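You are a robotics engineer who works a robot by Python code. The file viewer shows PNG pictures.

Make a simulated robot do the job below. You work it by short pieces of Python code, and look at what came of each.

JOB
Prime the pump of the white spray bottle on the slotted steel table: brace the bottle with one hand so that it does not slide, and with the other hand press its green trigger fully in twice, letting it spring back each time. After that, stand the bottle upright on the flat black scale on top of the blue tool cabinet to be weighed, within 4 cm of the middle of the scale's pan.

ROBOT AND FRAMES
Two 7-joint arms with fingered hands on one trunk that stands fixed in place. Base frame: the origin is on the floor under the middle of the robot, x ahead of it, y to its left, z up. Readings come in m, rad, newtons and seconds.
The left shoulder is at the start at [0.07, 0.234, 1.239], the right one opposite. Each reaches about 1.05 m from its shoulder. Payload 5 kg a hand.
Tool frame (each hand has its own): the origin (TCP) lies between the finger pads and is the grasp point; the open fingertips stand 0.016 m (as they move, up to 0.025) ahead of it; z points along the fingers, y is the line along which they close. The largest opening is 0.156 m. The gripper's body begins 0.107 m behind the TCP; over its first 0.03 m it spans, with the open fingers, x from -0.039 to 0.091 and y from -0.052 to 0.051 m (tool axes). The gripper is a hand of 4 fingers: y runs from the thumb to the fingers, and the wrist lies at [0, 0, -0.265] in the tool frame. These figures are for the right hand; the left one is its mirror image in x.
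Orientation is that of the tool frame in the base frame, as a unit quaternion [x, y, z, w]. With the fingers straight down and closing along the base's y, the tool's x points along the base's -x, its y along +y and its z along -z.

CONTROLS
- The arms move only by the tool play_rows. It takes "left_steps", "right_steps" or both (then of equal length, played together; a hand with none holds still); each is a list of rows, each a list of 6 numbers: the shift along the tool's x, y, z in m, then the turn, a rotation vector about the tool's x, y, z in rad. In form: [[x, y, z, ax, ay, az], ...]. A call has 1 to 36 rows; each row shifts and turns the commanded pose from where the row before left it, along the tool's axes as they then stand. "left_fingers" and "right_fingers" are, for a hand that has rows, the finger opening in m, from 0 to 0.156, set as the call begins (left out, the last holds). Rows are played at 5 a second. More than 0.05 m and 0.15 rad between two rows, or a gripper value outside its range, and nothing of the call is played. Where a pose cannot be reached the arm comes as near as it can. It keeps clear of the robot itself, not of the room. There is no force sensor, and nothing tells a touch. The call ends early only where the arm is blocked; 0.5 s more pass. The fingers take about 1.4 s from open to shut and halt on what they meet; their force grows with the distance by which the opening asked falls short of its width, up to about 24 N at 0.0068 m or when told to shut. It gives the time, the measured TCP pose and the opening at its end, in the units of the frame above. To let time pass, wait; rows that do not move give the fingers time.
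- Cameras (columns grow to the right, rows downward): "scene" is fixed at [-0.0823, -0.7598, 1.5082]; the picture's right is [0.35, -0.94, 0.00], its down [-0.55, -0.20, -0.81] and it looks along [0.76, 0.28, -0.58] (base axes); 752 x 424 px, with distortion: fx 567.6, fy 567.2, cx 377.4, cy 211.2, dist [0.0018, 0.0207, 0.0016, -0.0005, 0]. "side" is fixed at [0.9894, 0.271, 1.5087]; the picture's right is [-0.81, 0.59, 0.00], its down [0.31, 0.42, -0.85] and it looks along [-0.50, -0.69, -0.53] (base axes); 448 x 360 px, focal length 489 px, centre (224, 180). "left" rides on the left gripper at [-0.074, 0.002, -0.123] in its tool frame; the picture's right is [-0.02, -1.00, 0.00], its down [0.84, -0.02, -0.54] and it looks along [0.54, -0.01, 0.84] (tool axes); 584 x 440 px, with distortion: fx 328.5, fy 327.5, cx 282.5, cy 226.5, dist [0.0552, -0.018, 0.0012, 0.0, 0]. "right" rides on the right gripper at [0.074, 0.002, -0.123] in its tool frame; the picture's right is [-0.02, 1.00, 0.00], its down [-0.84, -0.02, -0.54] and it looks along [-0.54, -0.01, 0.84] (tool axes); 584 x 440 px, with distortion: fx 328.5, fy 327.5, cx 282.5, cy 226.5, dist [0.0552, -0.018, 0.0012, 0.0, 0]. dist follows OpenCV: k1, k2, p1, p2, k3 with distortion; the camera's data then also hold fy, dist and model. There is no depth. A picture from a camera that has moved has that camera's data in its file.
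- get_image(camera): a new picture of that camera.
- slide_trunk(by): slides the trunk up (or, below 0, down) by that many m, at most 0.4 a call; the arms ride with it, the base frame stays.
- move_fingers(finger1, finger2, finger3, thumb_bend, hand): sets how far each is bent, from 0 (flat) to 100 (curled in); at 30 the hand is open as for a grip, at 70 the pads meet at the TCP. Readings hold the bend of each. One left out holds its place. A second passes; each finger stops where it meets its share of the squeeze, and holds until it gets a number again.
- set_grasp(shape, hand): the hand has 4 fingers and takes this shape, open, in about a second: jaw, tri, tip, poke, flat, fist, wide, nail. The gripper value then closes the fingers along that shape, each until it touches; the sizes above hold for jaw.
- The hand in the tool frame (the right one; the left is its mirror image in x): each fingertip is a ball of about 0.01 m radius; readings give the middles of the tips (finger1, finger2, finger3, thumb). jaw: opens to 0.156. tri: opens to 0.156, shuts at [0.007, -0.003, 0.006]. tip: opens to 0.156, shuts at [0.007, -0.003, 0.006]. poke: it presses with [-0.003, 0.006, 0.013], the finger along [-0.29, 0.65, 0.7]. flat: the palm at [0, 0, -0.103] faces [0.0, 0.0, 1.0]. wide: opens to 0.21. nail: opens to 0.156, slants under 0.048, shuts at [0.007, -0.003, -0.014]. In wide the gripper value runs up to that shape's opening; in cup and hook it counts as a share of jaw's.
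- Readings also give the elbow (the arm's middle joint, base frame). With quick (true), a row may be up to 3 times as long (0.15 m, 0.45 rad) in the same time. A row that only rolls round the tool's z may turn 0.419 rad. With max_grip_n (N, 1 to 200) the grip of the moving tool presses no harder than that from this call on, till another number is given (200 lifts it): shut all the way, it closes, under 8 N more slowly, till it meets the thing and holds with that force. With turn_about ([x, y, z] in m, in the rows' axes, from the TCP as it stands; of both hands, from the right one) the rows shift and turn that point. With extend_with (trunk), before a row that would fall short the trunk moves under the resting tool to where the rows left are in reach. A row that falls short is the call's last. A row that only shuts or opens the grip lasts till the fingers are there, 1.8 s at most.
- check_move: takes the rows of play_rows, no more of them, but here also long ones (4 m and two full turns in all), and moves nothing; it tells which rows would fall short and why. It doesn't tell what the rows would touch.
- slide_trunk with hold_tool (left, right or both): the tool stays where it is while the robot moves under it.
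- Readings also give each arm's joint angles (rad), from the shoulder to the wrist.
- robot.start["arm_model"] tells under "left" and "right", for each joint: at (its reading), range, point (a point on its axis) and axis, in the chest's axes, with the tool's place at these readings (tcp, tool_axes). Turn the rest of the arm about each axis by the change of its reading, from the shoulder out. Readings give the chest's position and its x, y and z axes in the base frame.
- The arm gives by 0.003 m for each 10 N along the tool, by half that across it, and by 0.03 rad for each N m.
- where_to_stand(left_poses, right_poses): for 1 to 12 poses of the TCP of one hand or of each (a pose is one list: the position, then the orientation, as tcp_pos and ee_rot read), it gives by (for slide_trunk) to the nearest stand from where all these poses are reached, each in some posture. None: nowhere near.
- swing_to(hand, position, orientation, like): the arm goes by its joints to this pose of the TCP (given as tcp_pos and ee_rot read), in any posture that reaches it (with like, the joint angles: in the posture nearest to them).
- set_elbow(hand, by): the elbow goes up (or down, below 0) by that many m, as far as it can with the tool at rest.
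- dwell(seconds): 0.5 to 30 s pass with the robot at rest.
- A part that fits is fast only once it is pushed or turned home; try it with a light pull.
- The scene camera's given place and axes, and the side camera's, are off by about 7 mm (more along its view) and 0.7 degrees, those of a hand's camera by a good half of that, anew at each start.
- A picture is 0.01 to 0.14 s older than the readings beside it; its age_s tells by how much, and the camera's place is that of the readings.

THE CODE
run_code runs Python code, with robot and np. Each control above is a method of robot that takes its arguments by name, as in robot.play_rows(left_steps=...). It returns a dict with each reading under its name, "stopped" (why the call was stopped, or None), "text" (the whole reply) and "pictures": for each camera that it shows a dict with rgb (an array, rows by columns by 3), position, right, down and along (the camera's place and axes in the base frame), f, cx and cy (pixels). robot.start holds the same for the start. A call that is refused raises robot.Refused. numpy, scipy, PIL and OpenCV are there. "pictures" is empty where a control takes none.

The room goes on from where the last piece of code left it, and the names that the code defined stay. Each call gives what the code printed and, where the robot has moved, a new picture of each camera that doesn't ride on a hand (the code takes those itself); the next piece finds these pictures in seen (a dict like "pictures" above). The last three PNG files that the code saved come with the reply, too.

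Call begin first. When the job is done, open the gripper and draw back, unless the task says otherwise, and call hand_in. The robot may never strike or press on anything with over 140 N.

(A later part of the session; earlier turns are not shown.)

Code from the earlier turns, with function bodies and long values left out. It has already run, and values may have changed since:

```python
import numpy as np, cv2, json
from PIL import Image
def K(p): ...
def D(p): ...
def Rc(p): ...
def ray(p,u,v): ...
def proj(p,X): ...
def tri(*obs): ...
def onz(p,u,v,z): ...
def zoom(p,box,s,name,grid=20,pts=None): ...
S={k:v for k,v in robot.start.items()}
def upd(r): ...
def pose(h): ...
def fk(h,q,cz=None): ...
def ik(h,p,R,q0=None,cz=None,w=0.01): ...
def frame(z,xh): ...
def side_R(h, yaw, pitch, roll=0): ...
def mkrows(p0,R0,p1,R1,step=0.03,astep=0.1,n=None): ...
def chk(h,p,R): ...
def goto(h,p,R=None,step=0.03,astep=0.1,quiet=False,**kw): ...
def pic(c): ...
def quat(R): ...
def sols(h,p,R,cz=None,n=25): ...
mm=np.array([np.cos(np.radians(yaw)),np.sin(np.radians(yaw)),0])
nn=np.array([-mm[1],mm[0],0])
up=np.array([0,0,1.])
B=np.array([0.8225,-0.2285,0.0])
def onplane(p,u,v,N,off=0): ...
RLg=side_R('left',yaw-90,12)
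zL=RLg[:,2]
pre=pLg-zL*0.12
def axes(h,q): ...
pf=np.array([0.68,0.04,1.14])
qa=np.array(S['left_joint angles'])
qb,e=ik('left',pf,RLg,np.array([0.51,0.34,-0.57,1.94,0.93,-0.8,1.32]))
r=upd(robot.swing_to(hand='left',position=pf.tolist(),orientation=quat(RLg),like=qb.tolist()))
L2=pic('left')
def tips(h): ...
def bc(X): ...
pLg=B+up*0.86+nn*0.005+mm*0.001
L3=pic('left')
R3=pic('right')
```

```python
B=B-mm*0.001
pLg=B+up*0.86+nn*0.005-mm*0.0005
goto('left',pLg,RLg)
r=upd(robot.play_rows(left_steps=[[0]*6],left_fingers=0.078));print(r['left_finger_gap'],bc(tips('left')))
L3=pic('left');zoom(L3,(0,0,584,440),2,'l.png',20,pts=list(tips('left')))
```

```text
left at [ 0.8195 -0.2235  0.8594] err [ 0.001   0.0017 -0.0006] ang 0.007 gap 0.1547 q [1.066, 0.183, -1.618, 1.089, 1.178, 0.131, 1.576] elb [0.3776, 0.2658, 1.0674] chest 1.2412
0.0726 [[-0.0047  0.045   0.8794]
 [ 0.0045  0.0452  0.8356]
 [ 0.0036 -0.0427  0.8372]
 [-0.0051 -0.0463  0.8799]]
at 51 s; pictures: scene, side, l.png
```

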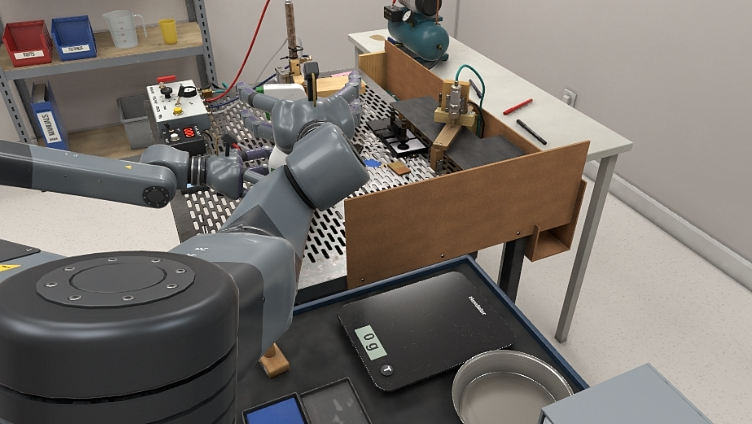

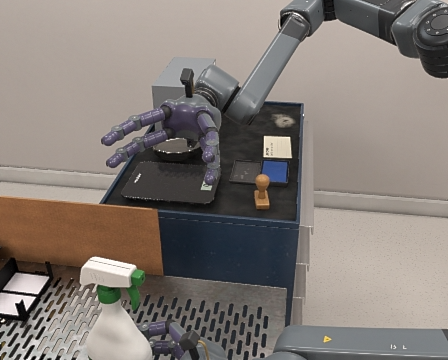

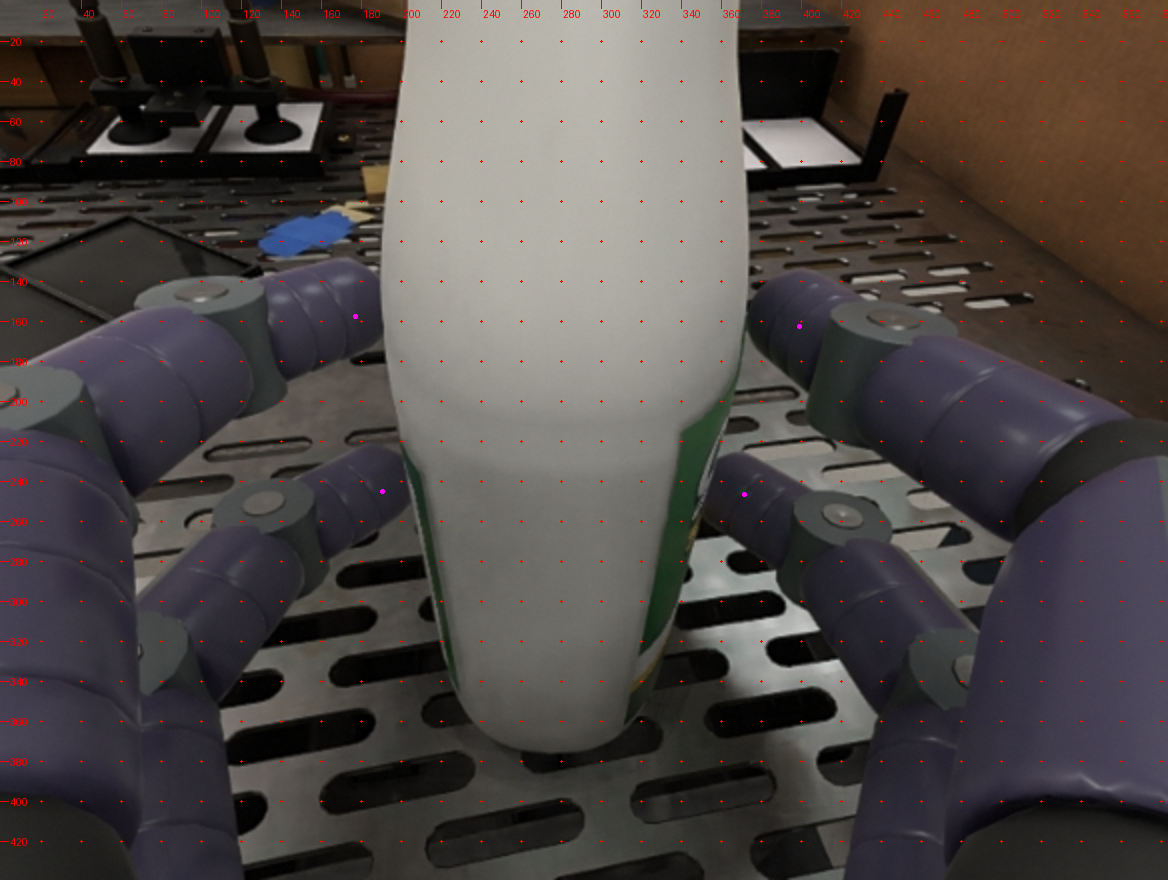

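```python
side0=pic('side')
r=upd(robot.play_rows(left_steps=[[0]*6],left_fingers=0.06));print(r['left_finger_gap'],bc(tips('left')))
r=upd(robot.play_rows(left_steps=[[0]*6]*3,left_fingers=0.0));print(r['left_finger_gap'],bc(tips('left')),r['left_bend'],r['left_tcp_pos'])
side1=pic('side');R4=pic('right')
def crop(p,box,s):
    x0,y0,x1,y1=box;return np.array(Image.fromarray(p['rgb']).crop(box).resize((int((x1-x0)*s),int((y1-y0)*s)),Image.BICUBIC))
Image.fromarray(np.hstack([crop(p,(60,240,180,360),5) for p in (side0,side1)])).save('a.png')
Image.fromarray(np.hstack([crop(p,(150,110,350,360),3) for p in (R3,R4)])).save('b.png')
```

```text
0.0595 [[-0.0048  0.0409  0.8799]
 [ 0.0046  0.0391  0.8363]
 [ 0.0028 -0.0382  0.8367]
 [-0.0043 -0.0379  0.8795]]
0.0515 [[-0.0067  0.0344  0.8802]
 [ 0.0034  0.0346  0.837 ]
 [ 0.0028 -0.0343  0.8373]
 [-0.0059 -0.0338  0.8797]] [58.0, 57.0, 57.0, 57.0] [0.8195, -0.2255, 0.8596]
at 53 s; pictures: scene, side, a.png, b.png
```

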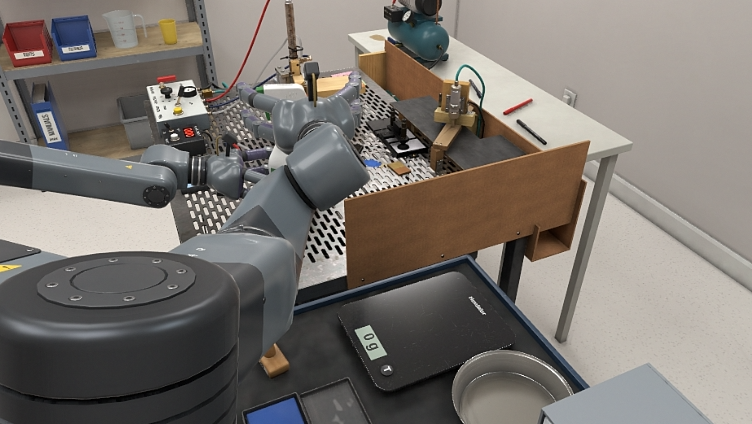

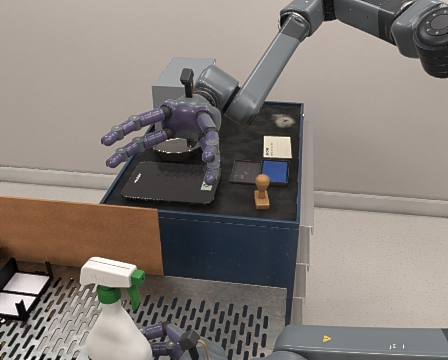

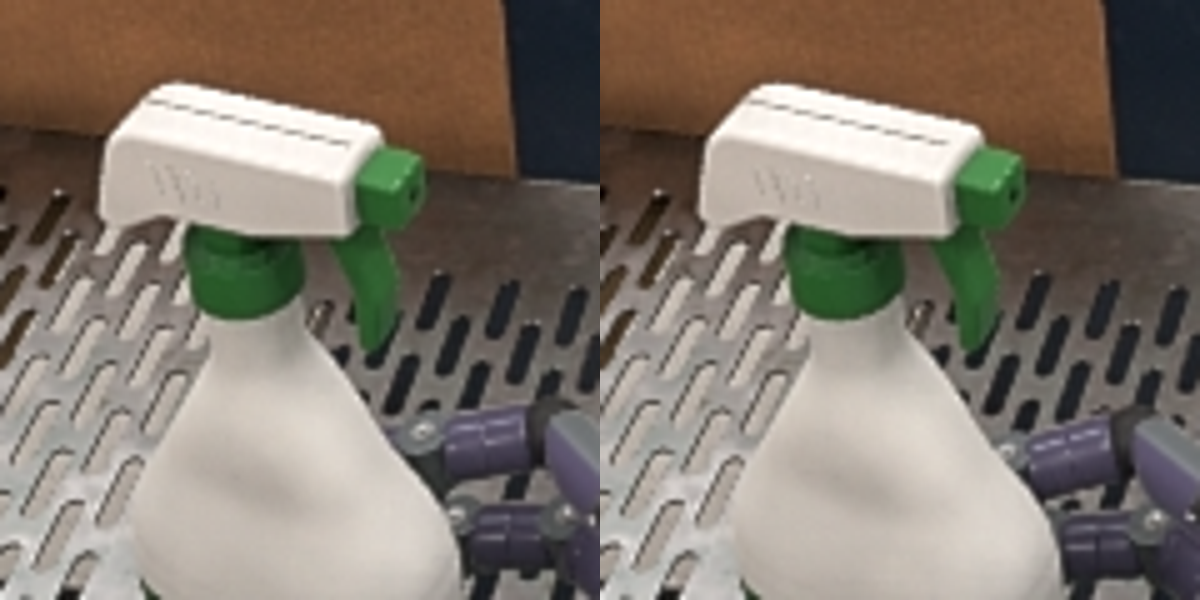

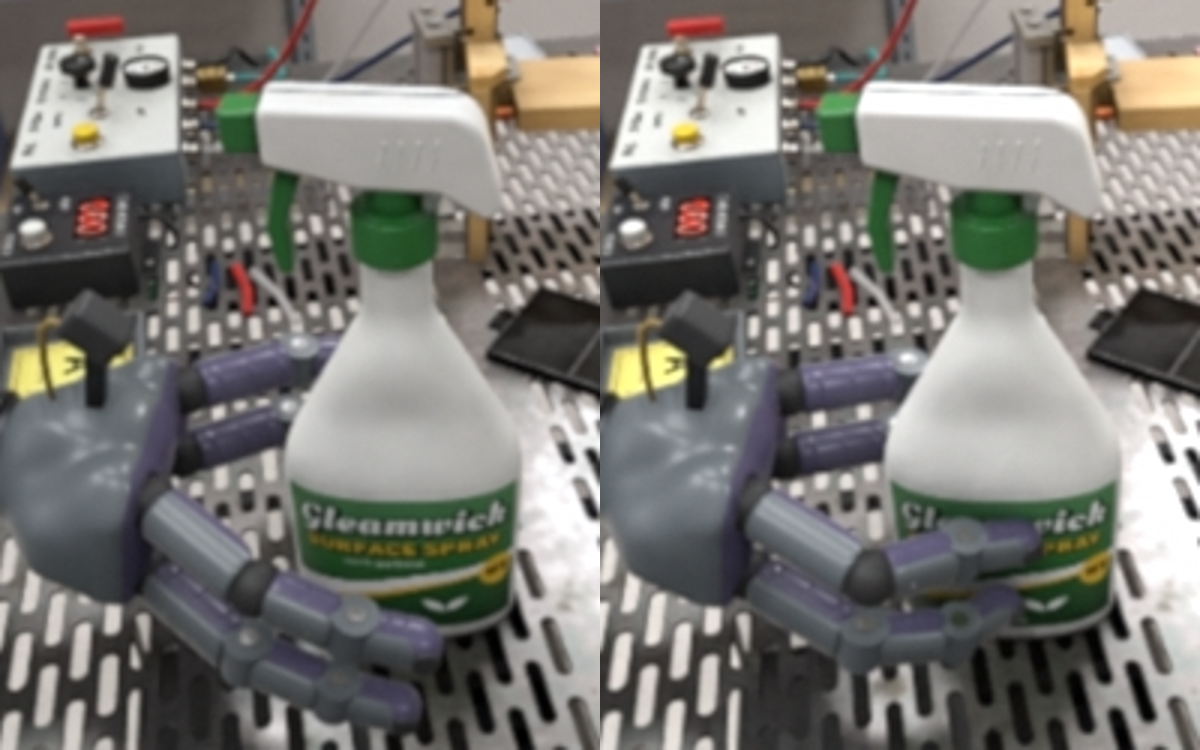

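```python
RRg=side_R('right',32.5,12)
tipc=B+nn*0.010+up*1.012+mm*0.001
pRg=tipc-RRg@np.array([-0.022,0,0.006])
print(pRg)
q,e=ik('right',pRg,RRg);print(q,fk('right',q)[2][3:6],axes('right',q)[5])
upd(robot.move_fingers(finger2=42,finger3=42,hand='right'))
preR=pRg-RRg[:,2]*0.07
chk('right',pRg,RRg)
goto('right',preR,RRg,step=0.02)
print(S['right_bend'],bc(tips('right')),S['left_tcp_pos'],axes('right',S['right_joint angles'])[5])
R5=pic('right')
zoom(R5,(0,0,584,440),2,'r.png',20,pts=list(tips('right'))+[B+nn*0.042+up*1.0,B-nn*0.016+up*1.012])
```

```text
[ 0.8159 -0.2208  1.0348]
[ 0.7261  1.1091 -1.0034  1.8144  0.6226 -0.1043  2.1432] [[ 0.2036 -0.5357  1.1174]
 [ 0.3291 -0.4829  1.0887]
 [ 0.5977 -0.3601  1.0898]] [ 0.547  -0.6482  0.5297]
every row is in reach
right fingertips at the last pose, as now bent (base frame): [[0.872, -0.289, 1.054], [0.856, -0.279, 1.011], [0.779, -0.158, 1.011], [0.778, -0.141, 1.054]]
right at [ 0.7582 -0.258   1.0481] err [ 0.     -0.0004 -0.0012] ang 0.006 gap 0.1602 q [0.182, 1.098, -0.339, 2.039, 1.087, -0.305, 1.581] elb [0.1296, -0.5417, 1.0763] chest 1.2391
[30.0, 42.0, 42.0, 32.0] [[-0.0773 -0.0607  1.0679]
 [-0.0528 -0.0688  1.0251]
 [ 0.0744 -0.0663  1.0257]
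 [ 0.0976 -0.0565  1.0684]] [0.8193, -0.2247, 0.8603] [ 0.5385 -0.8426  0.0105]
at 59 s; pictures: scene, side, r.png
```

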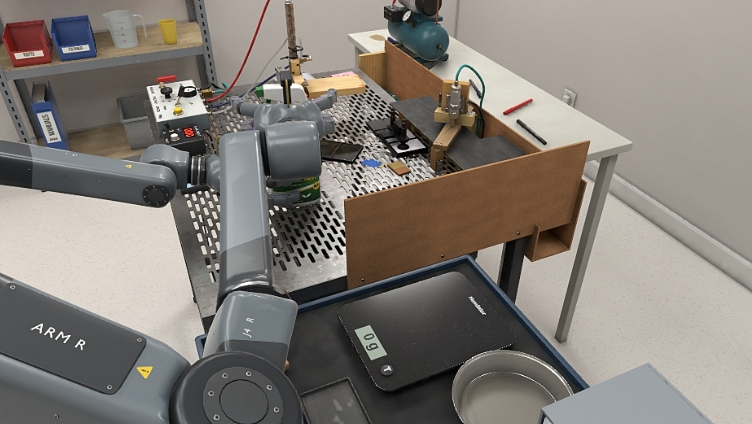

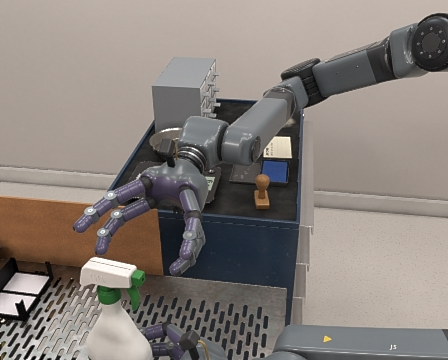

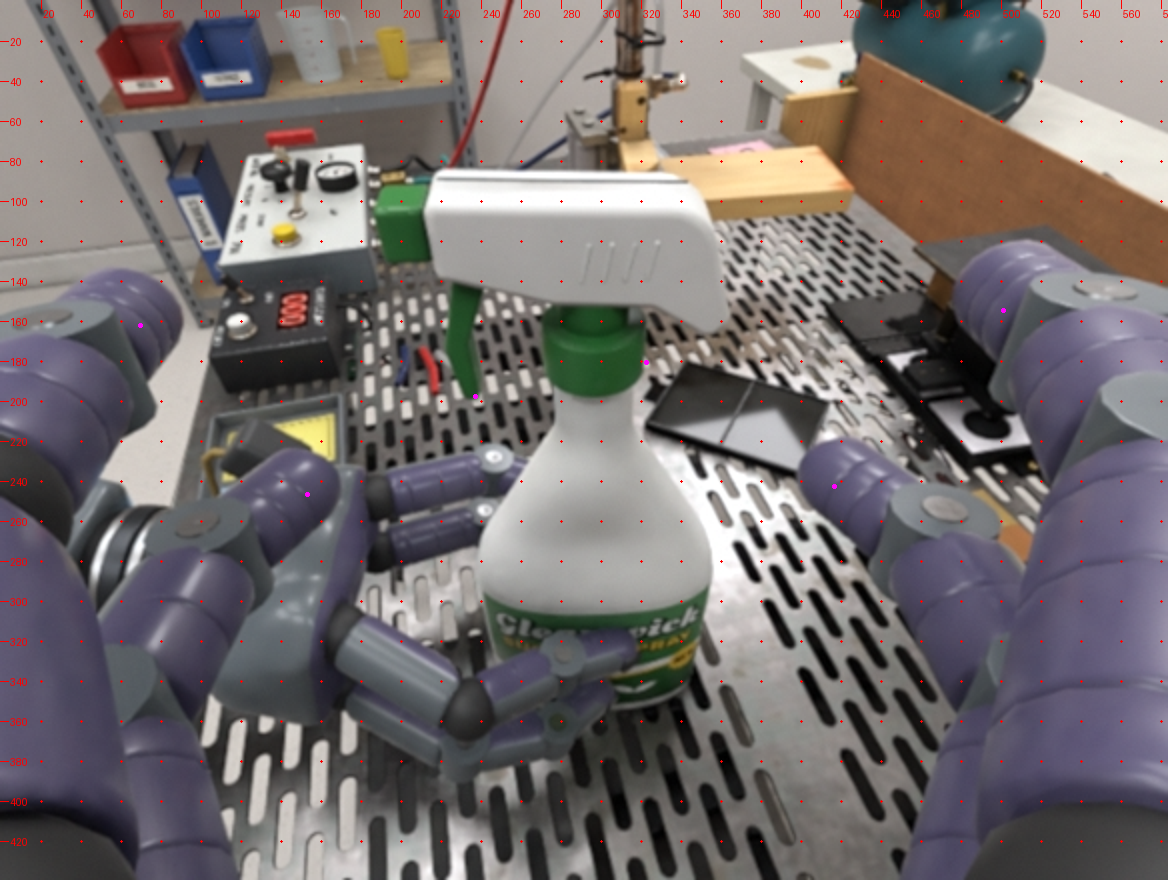

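```python
goto('right',pRg,RRg,step=0.012)
print(S['right_bend'],bc(tips('right')),S['left_tcp_pos'])
R6=pic('right');side2=pic('side')
zoom(R6,(0,0,584,440),2,'r.png',20,pts=list(tips('right'))+[B+nn*0.042+up*1.0,B-nn*0.016+up*1.012])
zoom(side2,(50,220,200,360),7,'a.png',10,pts=list(tips('right'))+[B+nn*0.042+up*1.0,B+up*1.012])
```

```text
right at [ 0.8161 -0.2196  1.0357] err [0.0002 0.0012 0.0009] ang 0.003 gap 0.1602 q [0.401, 0.88, -0.483, 1.869, 1.019, -0.398, 1.522] elb [0.1896, -0.4929, 1.0329] chest 1.2391
[30.0, 42.0, 42.0, 32.0] [[-0.077   0.009   1.0556]
 [-0.0526  0.0009  1.0127]
 [ 0.0745  0.003   1.0133]
 [ 0.0978  0.0127  1.056 ]] [0.8193, -0.2247, 0.8602]
at 61 s; pictures: scene, side, r.png, a.png
```

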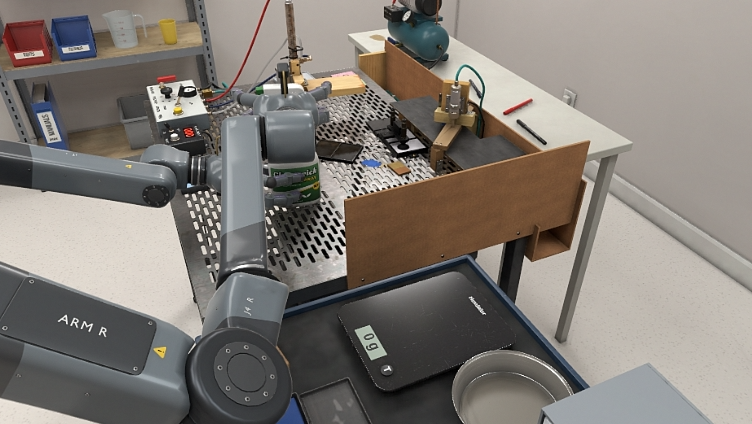

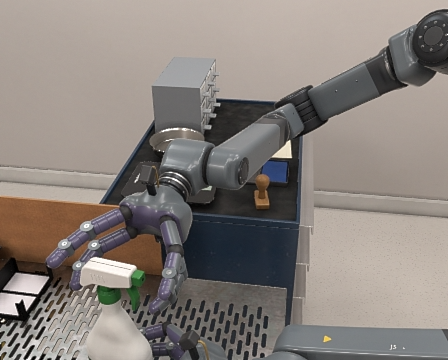

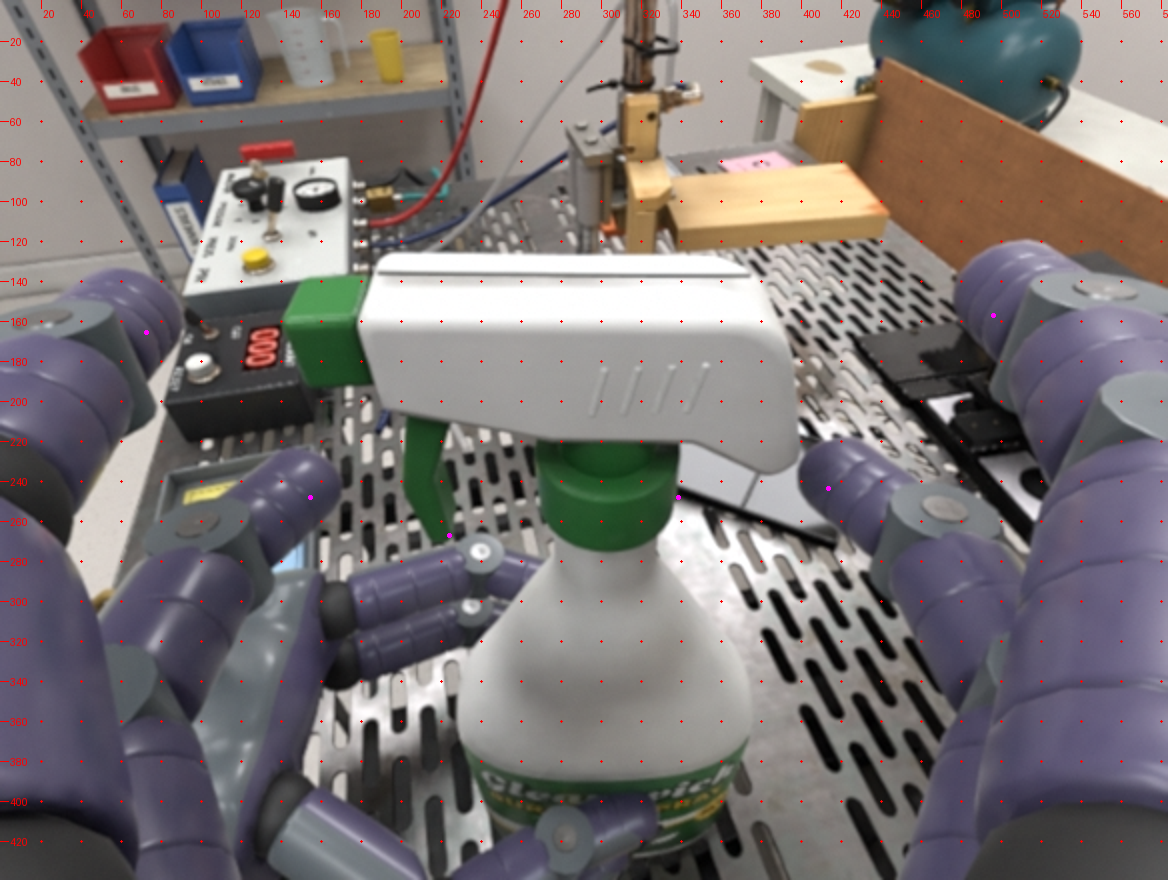

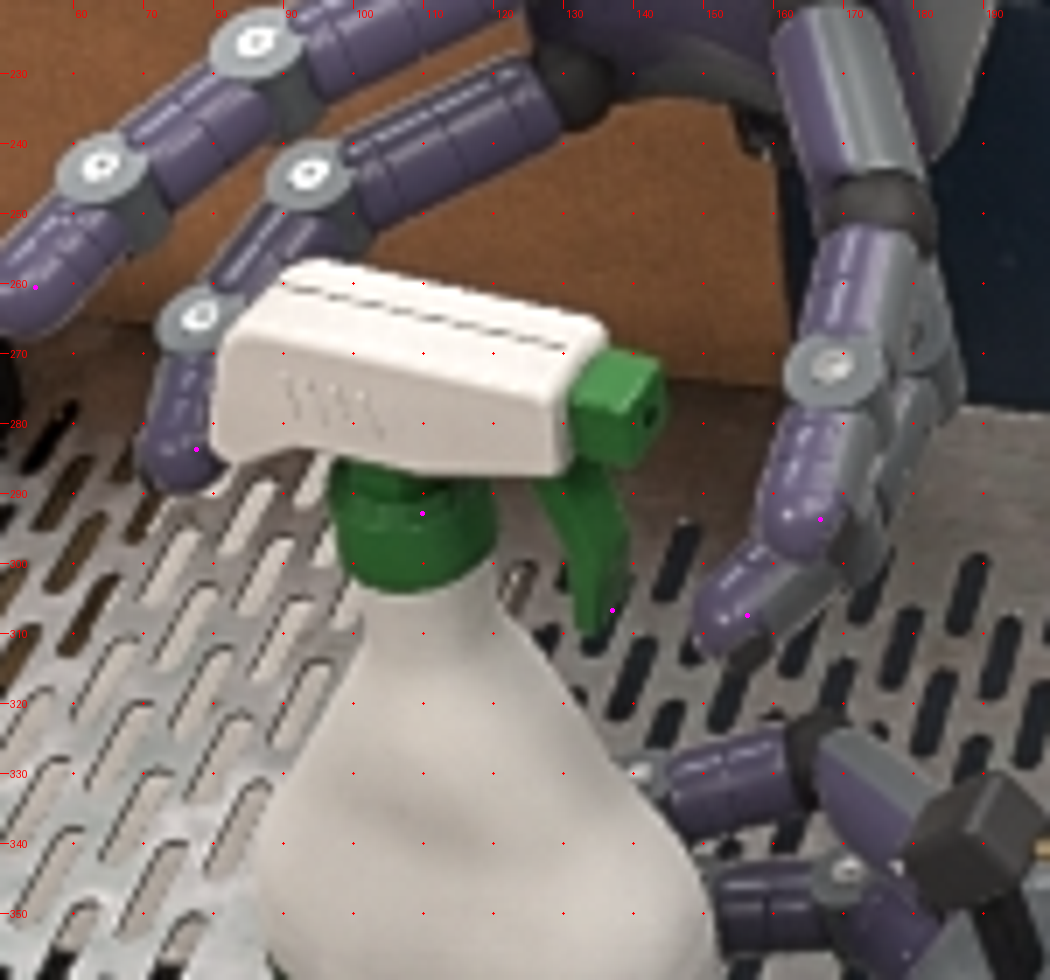

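```python
def t2(a,b,pr=None,ps=None):
    X,e=tri((pr or R6,*a),(ps or side2,*b));return bc(X)[0],e[0].round(4)
print('f3',t2((149,244),(154.5,307.5)))
print('f2',t2((419,239.5),(75.3,284)))
print('trig tip',t2((221,268),(134.3,308.5)))
print('trig knee front',t2((202,243),(138,295)))
print('collar',t2((303.5,245),(108.5,293)))
print('seam f',t2((190,135.5),(132,269)),'seam b',t2((373,137),(89,260)))
r=upd(robot.move_fingers(finger2=53,finger3=49,hand='right'));print(r['right_bend'],bc(tips('right')))
R7=pic('right');side3=pic('side')
zoom(R7,(120,110,440,330),4,'r.png',10,pts=list(tips('right')))
zoom(side3,(60,240,180,340),8,'a.png',10,pts=list(tips('right')))
```

```text
f3 (array([0.0751, 0.0048, 1.0156]), np.float64(0.0019))
f2 (array([-0.0553,  0.0028,  1.0133]), np.float64(0.0002))
trig tip (array([0.0418, 0.0022, 0.9985]), np.float64(0.0026))
trig knee front (array([ 0.047 , -0.0019,  1.0224]), np.float64(0.0019))
collar (array([0.0004, 0.0021, 1.0135]), np.float64(0.0009))
seam f (array([0.0441, 0.0036, 1.0734]), np.float64(0.0002)) seam b (array([-0.0228,  0.0039,  1.0696]), np.float64(0.001))
[30.0, 53.0, 49.0, 33.0] [[-0.0772  0.0088  1.0554]
 [-0.0324  0.0005  1.0123]
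 [ 0.0616  0.0033  1.0127]
 [ 0.0976  0.0131  1.0559]]
at 62 s; pictures: scene, side, r.png, a.png
```

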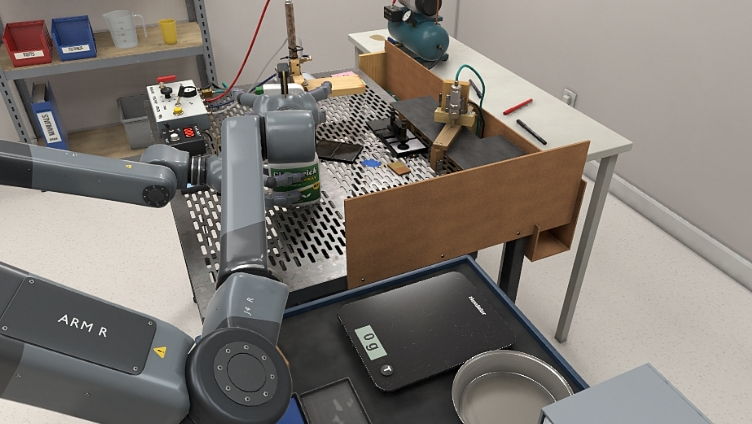

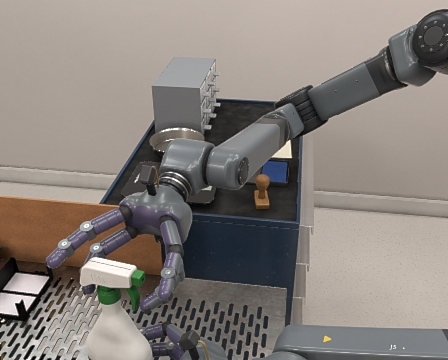

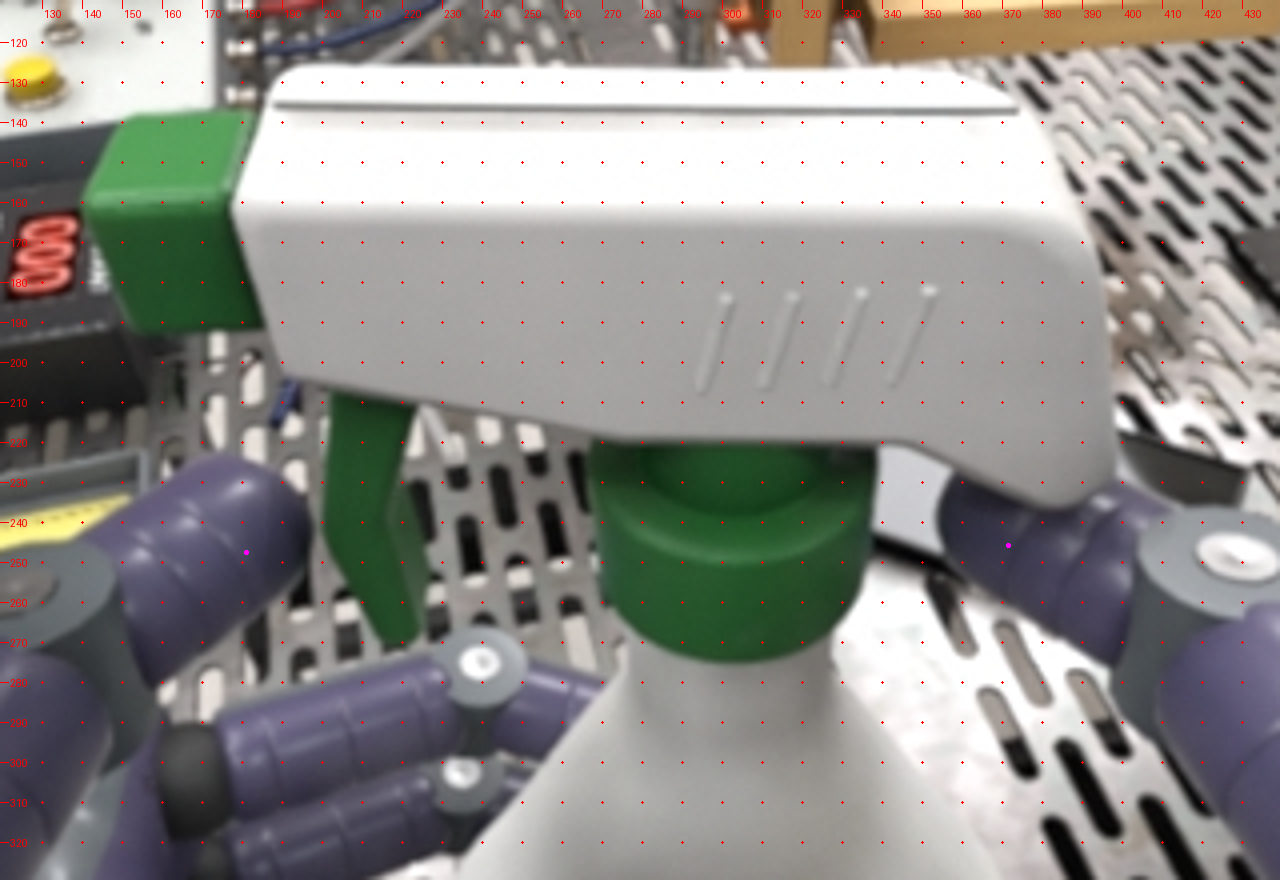

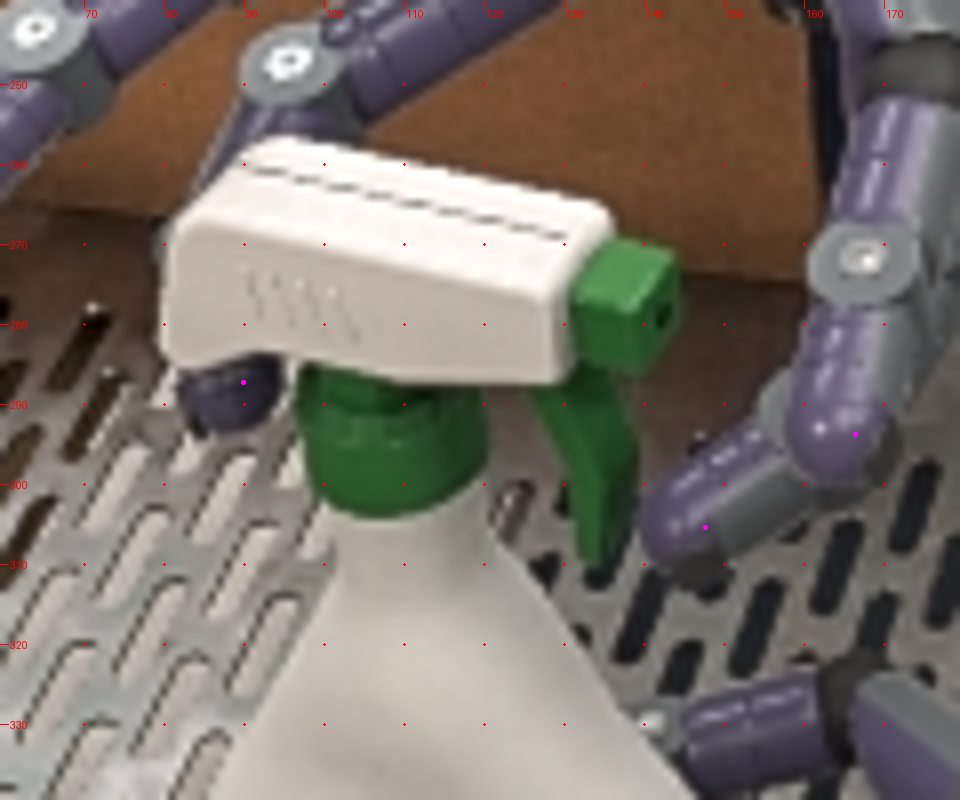

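```python
upd(robot.play_rows(right_steps=[[float(x) for x in np.r_[pose('right')[1].T@np.array([0,0,-0.003]),0,0,0]]]))
log=[]
def snap(tag):
    a=pic('right');b=pic('side')
    im=np.hstack([crop(a,(130,120,420,310),2),crop(b,(65,245,175,340),4)]).copy()
    cv2.putText(im,tag,(5,20),0,0.7,(255,0,0),2);log.append((tag,a,b,im))
    print(tag,'t',S['time_s'],S['right_bend'],bc(tips('right'))[1:3].round(4).tolist(),'L',S['left_tcp_pos'],S['left_finger_gap'])
def show(n,name='a.png'): Image.fromarray(np.vstack([l[3] for l in log[-n:]])).save(name)
upd(robot.move_fingers(finger2=57,finger3=51,hand='right'));snap('57/51')
upd(robot.move_fingers(finger3=55,hand='right'));snap('55')
upd(robot.move_fingers(finger3=59,hand='right'));snap('59')
show(3)
```

```text
57/51 t 63.3 [30.0, 56.0, 51.0, 33.0] [[-0.027, 0.0017, 1.0108], [0.0575, 0.0032, 1.0109]] L [0.8194, -0.2247, 0.8603] 0.051
55 t 64.6 [30.0, 55.0, 56.0, 33.0] [[-0.0269, 0.0018, 1.0114], [0.0481, 0.0038, 1.0122]] L [0.8191, -0.225, 0.8612] 0.051
59 t 65.8 [30.0, 56.0, 55.0, 33.0] [[-0.0258, 0.0021, 1.0112], [0.0492, 0.0047, 1.0107]] L [0.8192, -0.2246, 0.861] 0.0509
at 66 s; pictures: scene, side, a.png
```

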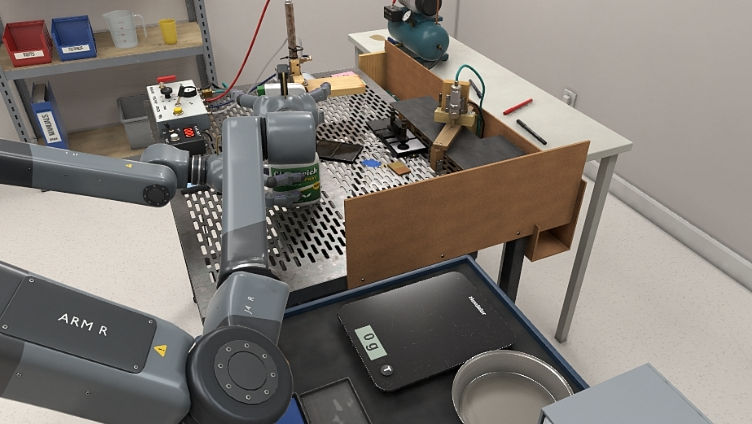

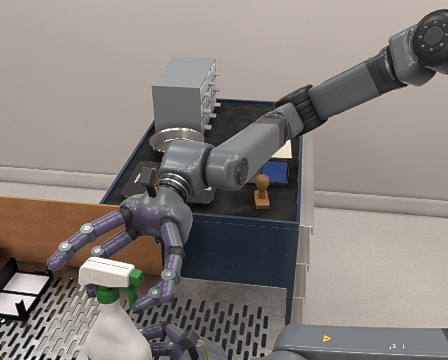

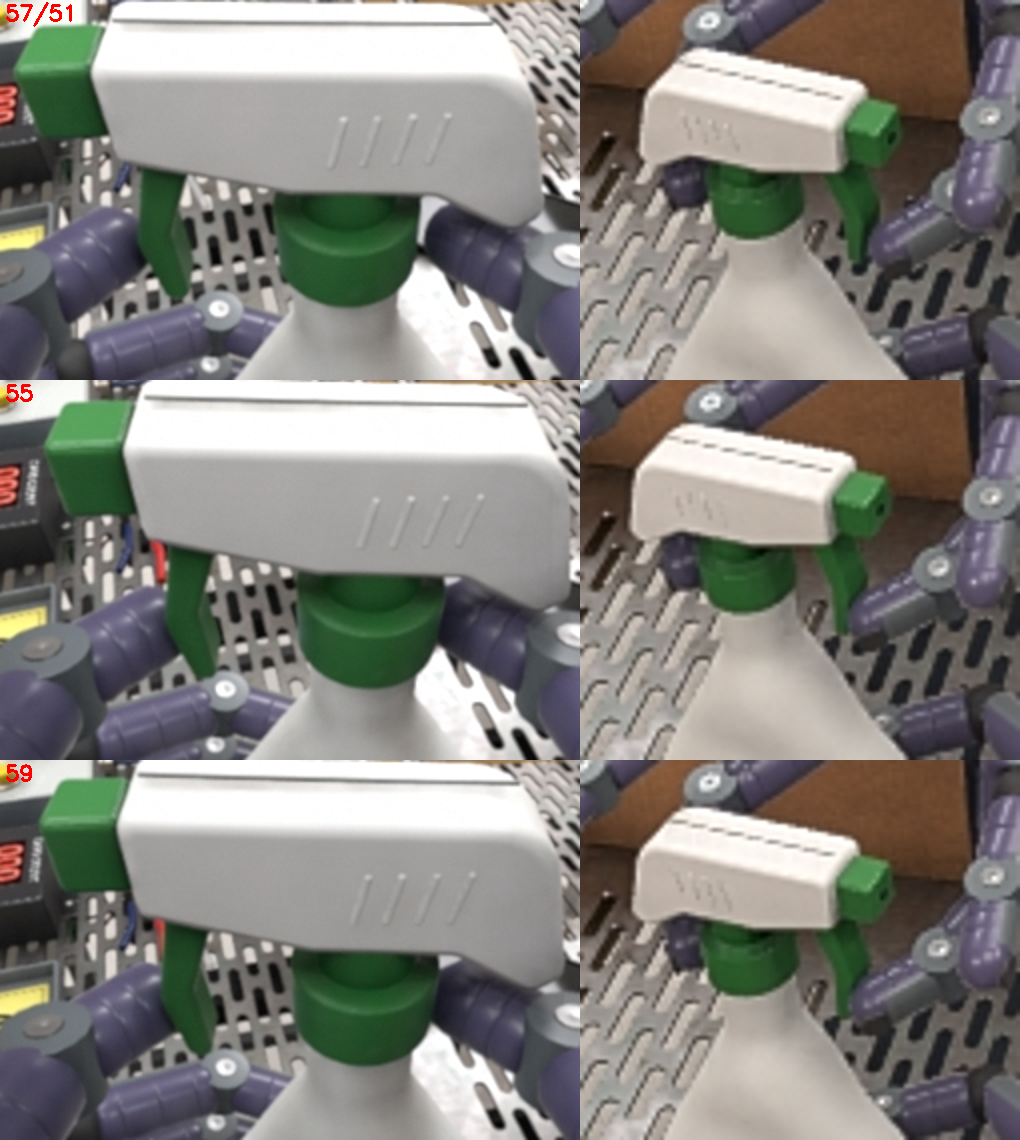

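```python
r=upd(robot.move_fingers(finger3=68,hand='right'));snap('68');print(r['text'])
upd(robot.dwell(seconds=2));snap('wait')
show(3)
```

```text
68 t 66.6 [30.0, 56.0, 54.0, 33.0] [[-0.0256, 0.002, 1.0111], [0.0504, 0.0044, 1.0108]] L [0.8191, -0.2249, 0.8596] 0.0509
time_s: 66.6
left_tcp_pos: [0.8191, -0.2249, 0.8596]
left_ee_rot: [0.367, 0.688, -0.3, 0.55]
left_finger_gap: 0.0509
left_shape: jaw
left_bend: [58.0, 57.0, 57.0, 57.0]
left_fingertips: [[-0.0226, 0.0341, 0.0063], [0.0218, 0.0345, 0.0055], [0.0217, -0.0344, 0.006], [-0.0216, -0.0341, 0.0056]]
left_joint angles: [1.077, 0.185, -1.627, 1.091, 1.192, 0.127, 1.576]
left_elbow: [0.3777, 0.2672, 1.0706]
right_tcp_pos: [0.8161, -0.2193, 1.0344]
right_ee_rot: [0.746, 0.219, 0.603, -0.179]
right_finger_gap: 0.1605
right_shape: fingers
right_bend: [30.0, 56.0, 54.0, 33.0]
right_fingertips: [[0.0216, 0.0878, 0.0057], [-0.0223, 0.0369, 0.0064], [-0.0225, -0.0392, 0.0082], [0.0221, -0.0882, 0.0056]]
right_joint angles: [0.408, 0.887, -0.494, 1.864, 1.049, -0.393, 1.499]
right_elbow: [0.1904, -0.4956, 1.0357]
trunk travel left (down, up): [-0.625, 0.315]
chest position: [0.0001, 0.0003, 1.2391]
chest axes: [[1.0, 0.0, -0.0004], [0.0, 1.0, 0.0002], [0.0004, -0.0002, 1.0]]
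wait t 68.6 [30.0, 56.0, 54.0, 33.0] [[-0.0258, 0.0021, 1.0111], [0.0503, 0.0043, 1.0108]] L [0.8191, -0.2249, 0.8596] 0.0509
at 69 s; pictures: scene, side, a.png
```

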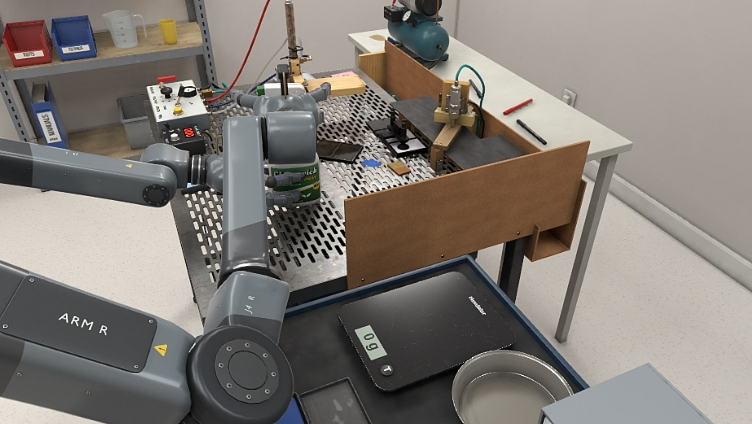

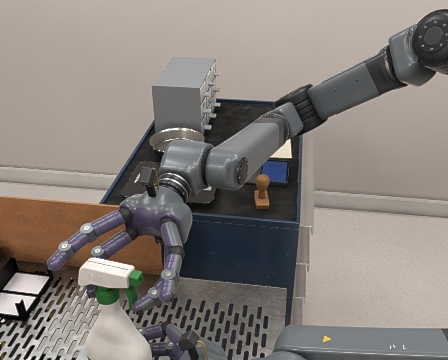

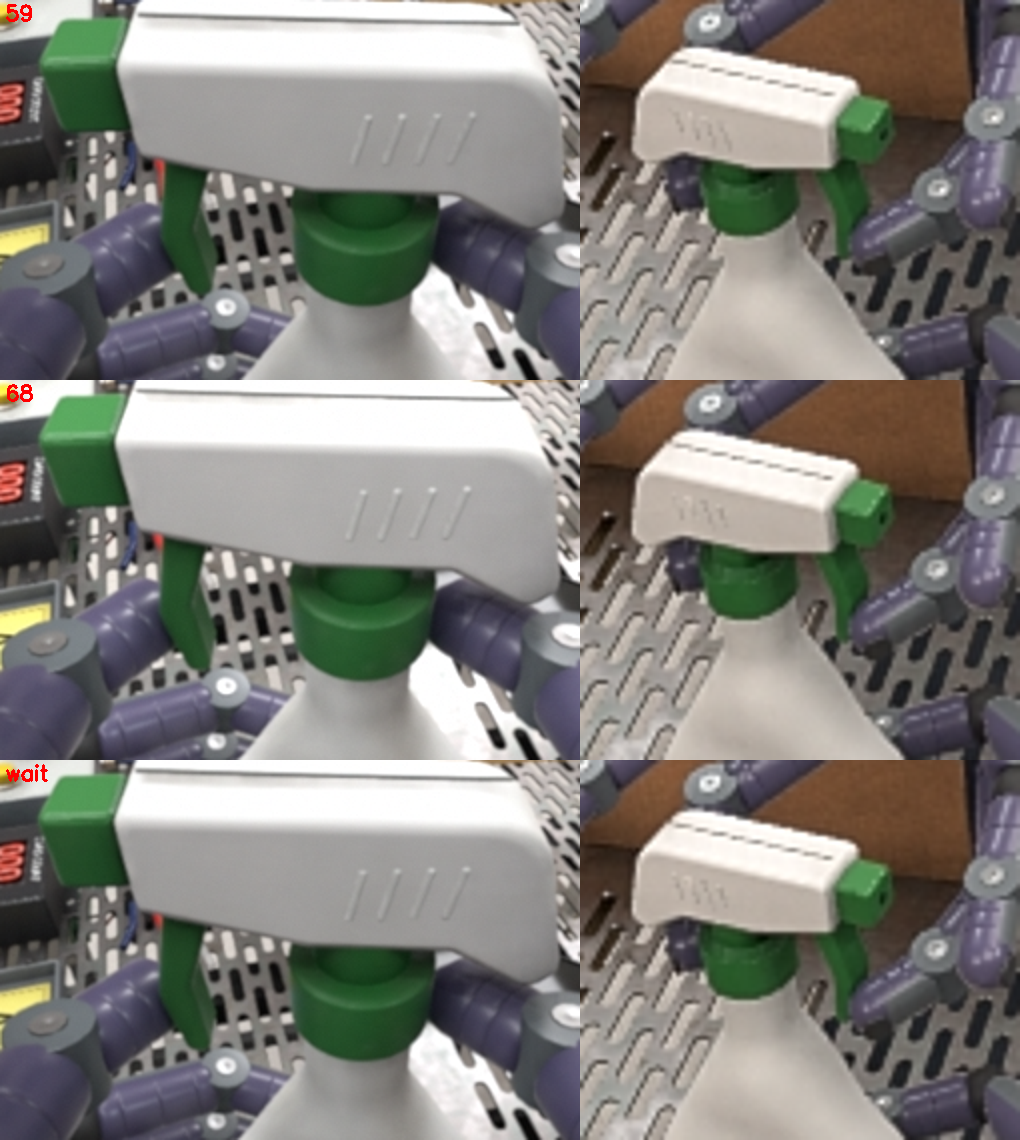

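```python
upd(robot.move_fingers(finger3=48,finger2=52,hand='right'));snap('rel')
upd(robot.move_fingers(finger3=42,finger2=42,hand='right'));snap('open')
s4=pic('side')
Image.fromarray(np.hstack([crop(p,(60,240,180,360),5) for p in (side0,s4)])).save('b.png')
show(2)
def shift(a,b,box):
    x0,y0,x1,y1=box
    A=cv2.resize(a['rgb'][y0-8:y1+8,x0-8:x1+8],None,fx=5,fy=5,interpolation=cv2.INTER_CUBIC);T=cv2.resize(b['rgb'][y0:y1,x0:x1],None,fx=5,fy=5,interpolation=cv2.INTER_CUBIC)
    m=cv2.matchTemplate(A,T,cv2.TM_CCOEFF_NORMED);_,v,_,l=cv2.minMaxLoc(m);return (l[0]/5-8,l[1]/5-8,round(v,3))
for l in log: print(l[0],shift(l[2],side0,(92,266,143,286)))
```

```text
rel t 69.8 [30.0, 52.0, 48.0, 33.0] [[-0.0342, 0.0005, 1.01], [0.0624, 0.0021, 1.0091]] L [0.8186, -0.225, 0.86] 0.051
open t 70.7 [30.0, 42.0, 42.0, 32.0] [[-0.0531, 0.0008, 1.01], [0.0749, 0.0026, 1.0097]] L [0.8187, -0.2249, 0.86] 0.0509
57/51 (0.1999999999999993, 0.5999999999999996, 0.982)
55 (-2.8, -1.2000000000000002, 0.981)
59 (-1.7999999999999998, -0.20000000000000018, 0.986)
68 (-2.0, 0.8000000000000007, 0.984)
wait (-2.0, 0.8000000000000007, 0.984)
rel (0.1999999999999993, 0.5999999999999996, 0.991)
open (0.1999999999999993, 0.5999999999999996, 0.991)
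at 71 s; pictures: scene, side, b.png, a.png
```

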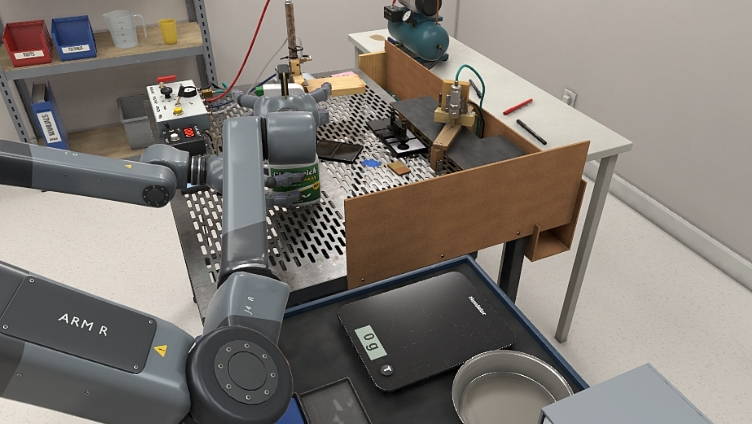

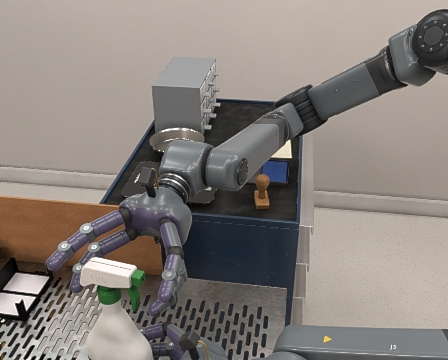

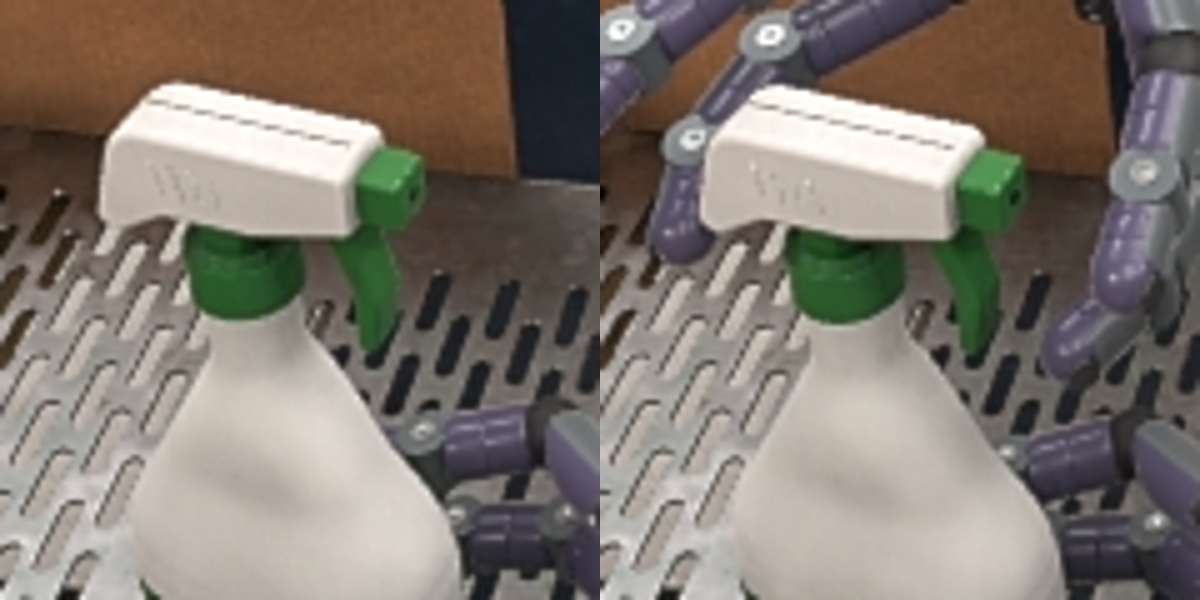

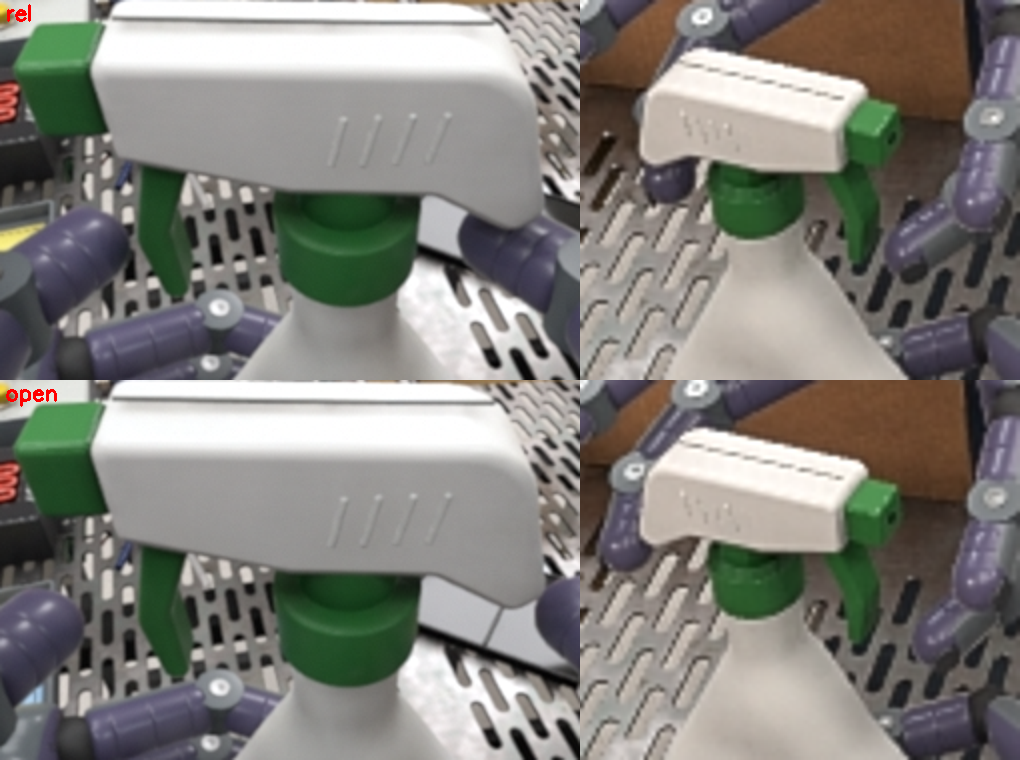

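```python
goto('right',pRg-RRg[:,2]*0.07,RRg,step=0.02)
upd(robot.set_grasp(shape='jaw',hand='right'))
RRp=side_R('right',32.5,34)
tipc=B+nn*0.012+up*1.009+mm*0.002
pRp=tipc-RRp@np.array([0.022,0,0.006])
goto('right',pRp-mm*0.07+up*0.015,RRp,step=0.02,astep=0.06,right_fingers=0.115)
print(bc(tips('right')))
goto('right',pRp-mm*0.03,RRp,step=0.012)
print(bc(tips('right')))
R8=pic('right');s5=pic('side')
zoom(R8,(0,0,584,440),2,'r.png',20,pts=list(tips('right')))
zoom(s5,(50,220,200,360),7,'a.png',10,pts=list(tips('right')))
```

```text
right at [ 0.7581 -0.2571  1.0482] err [-0.0001  0.0005 -0.0011] ang 0.004 gap 0.1602 q [0.182, 1.096, -0.332, 2.039, 1.108, -0.312, 1.56] elb [0.1313, -0.5399, 1.0769] chest 1.2391
right at [ 0.7423 -0.2666  1.0111] err [-0.0014 -0.0009  0.002 ] ang 0.004 gap 0.1122 q [0.384, 1.126, -0.44, 2.035, 1.138, -0.757, 1.637] elb [0.1595, -0.5447, 1.0962] chest 1.2391
[[-0.0549 -0.0713  1.0262]
 [-0.054  -0.095   0.9892]
 [ 0.0798 -0.0933  0.9904]
 [ 0.0796 -0.0684  1.026 ]]
right at [ 0.7797 -0.2434  0.9926] err [ 0.0026  0.0003 -0.0015] ang 0.002 gap 0.1122 q [0.494, 0.976, -0.531, 1.92, 1.061, -0.801, 1.609] elb [0.1945, -0.5152, 1.065] chest 1.2391
[[-0.0562 -0.0275  1.0078]
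 [-0.0552 -0.0513  0.9709]
 [ 0.0785 -0.049   0.9717]
 [ 0.0784 -0.0241  1.0073]]
at 76 s; pictures: scene, side, r.png, a.png
```

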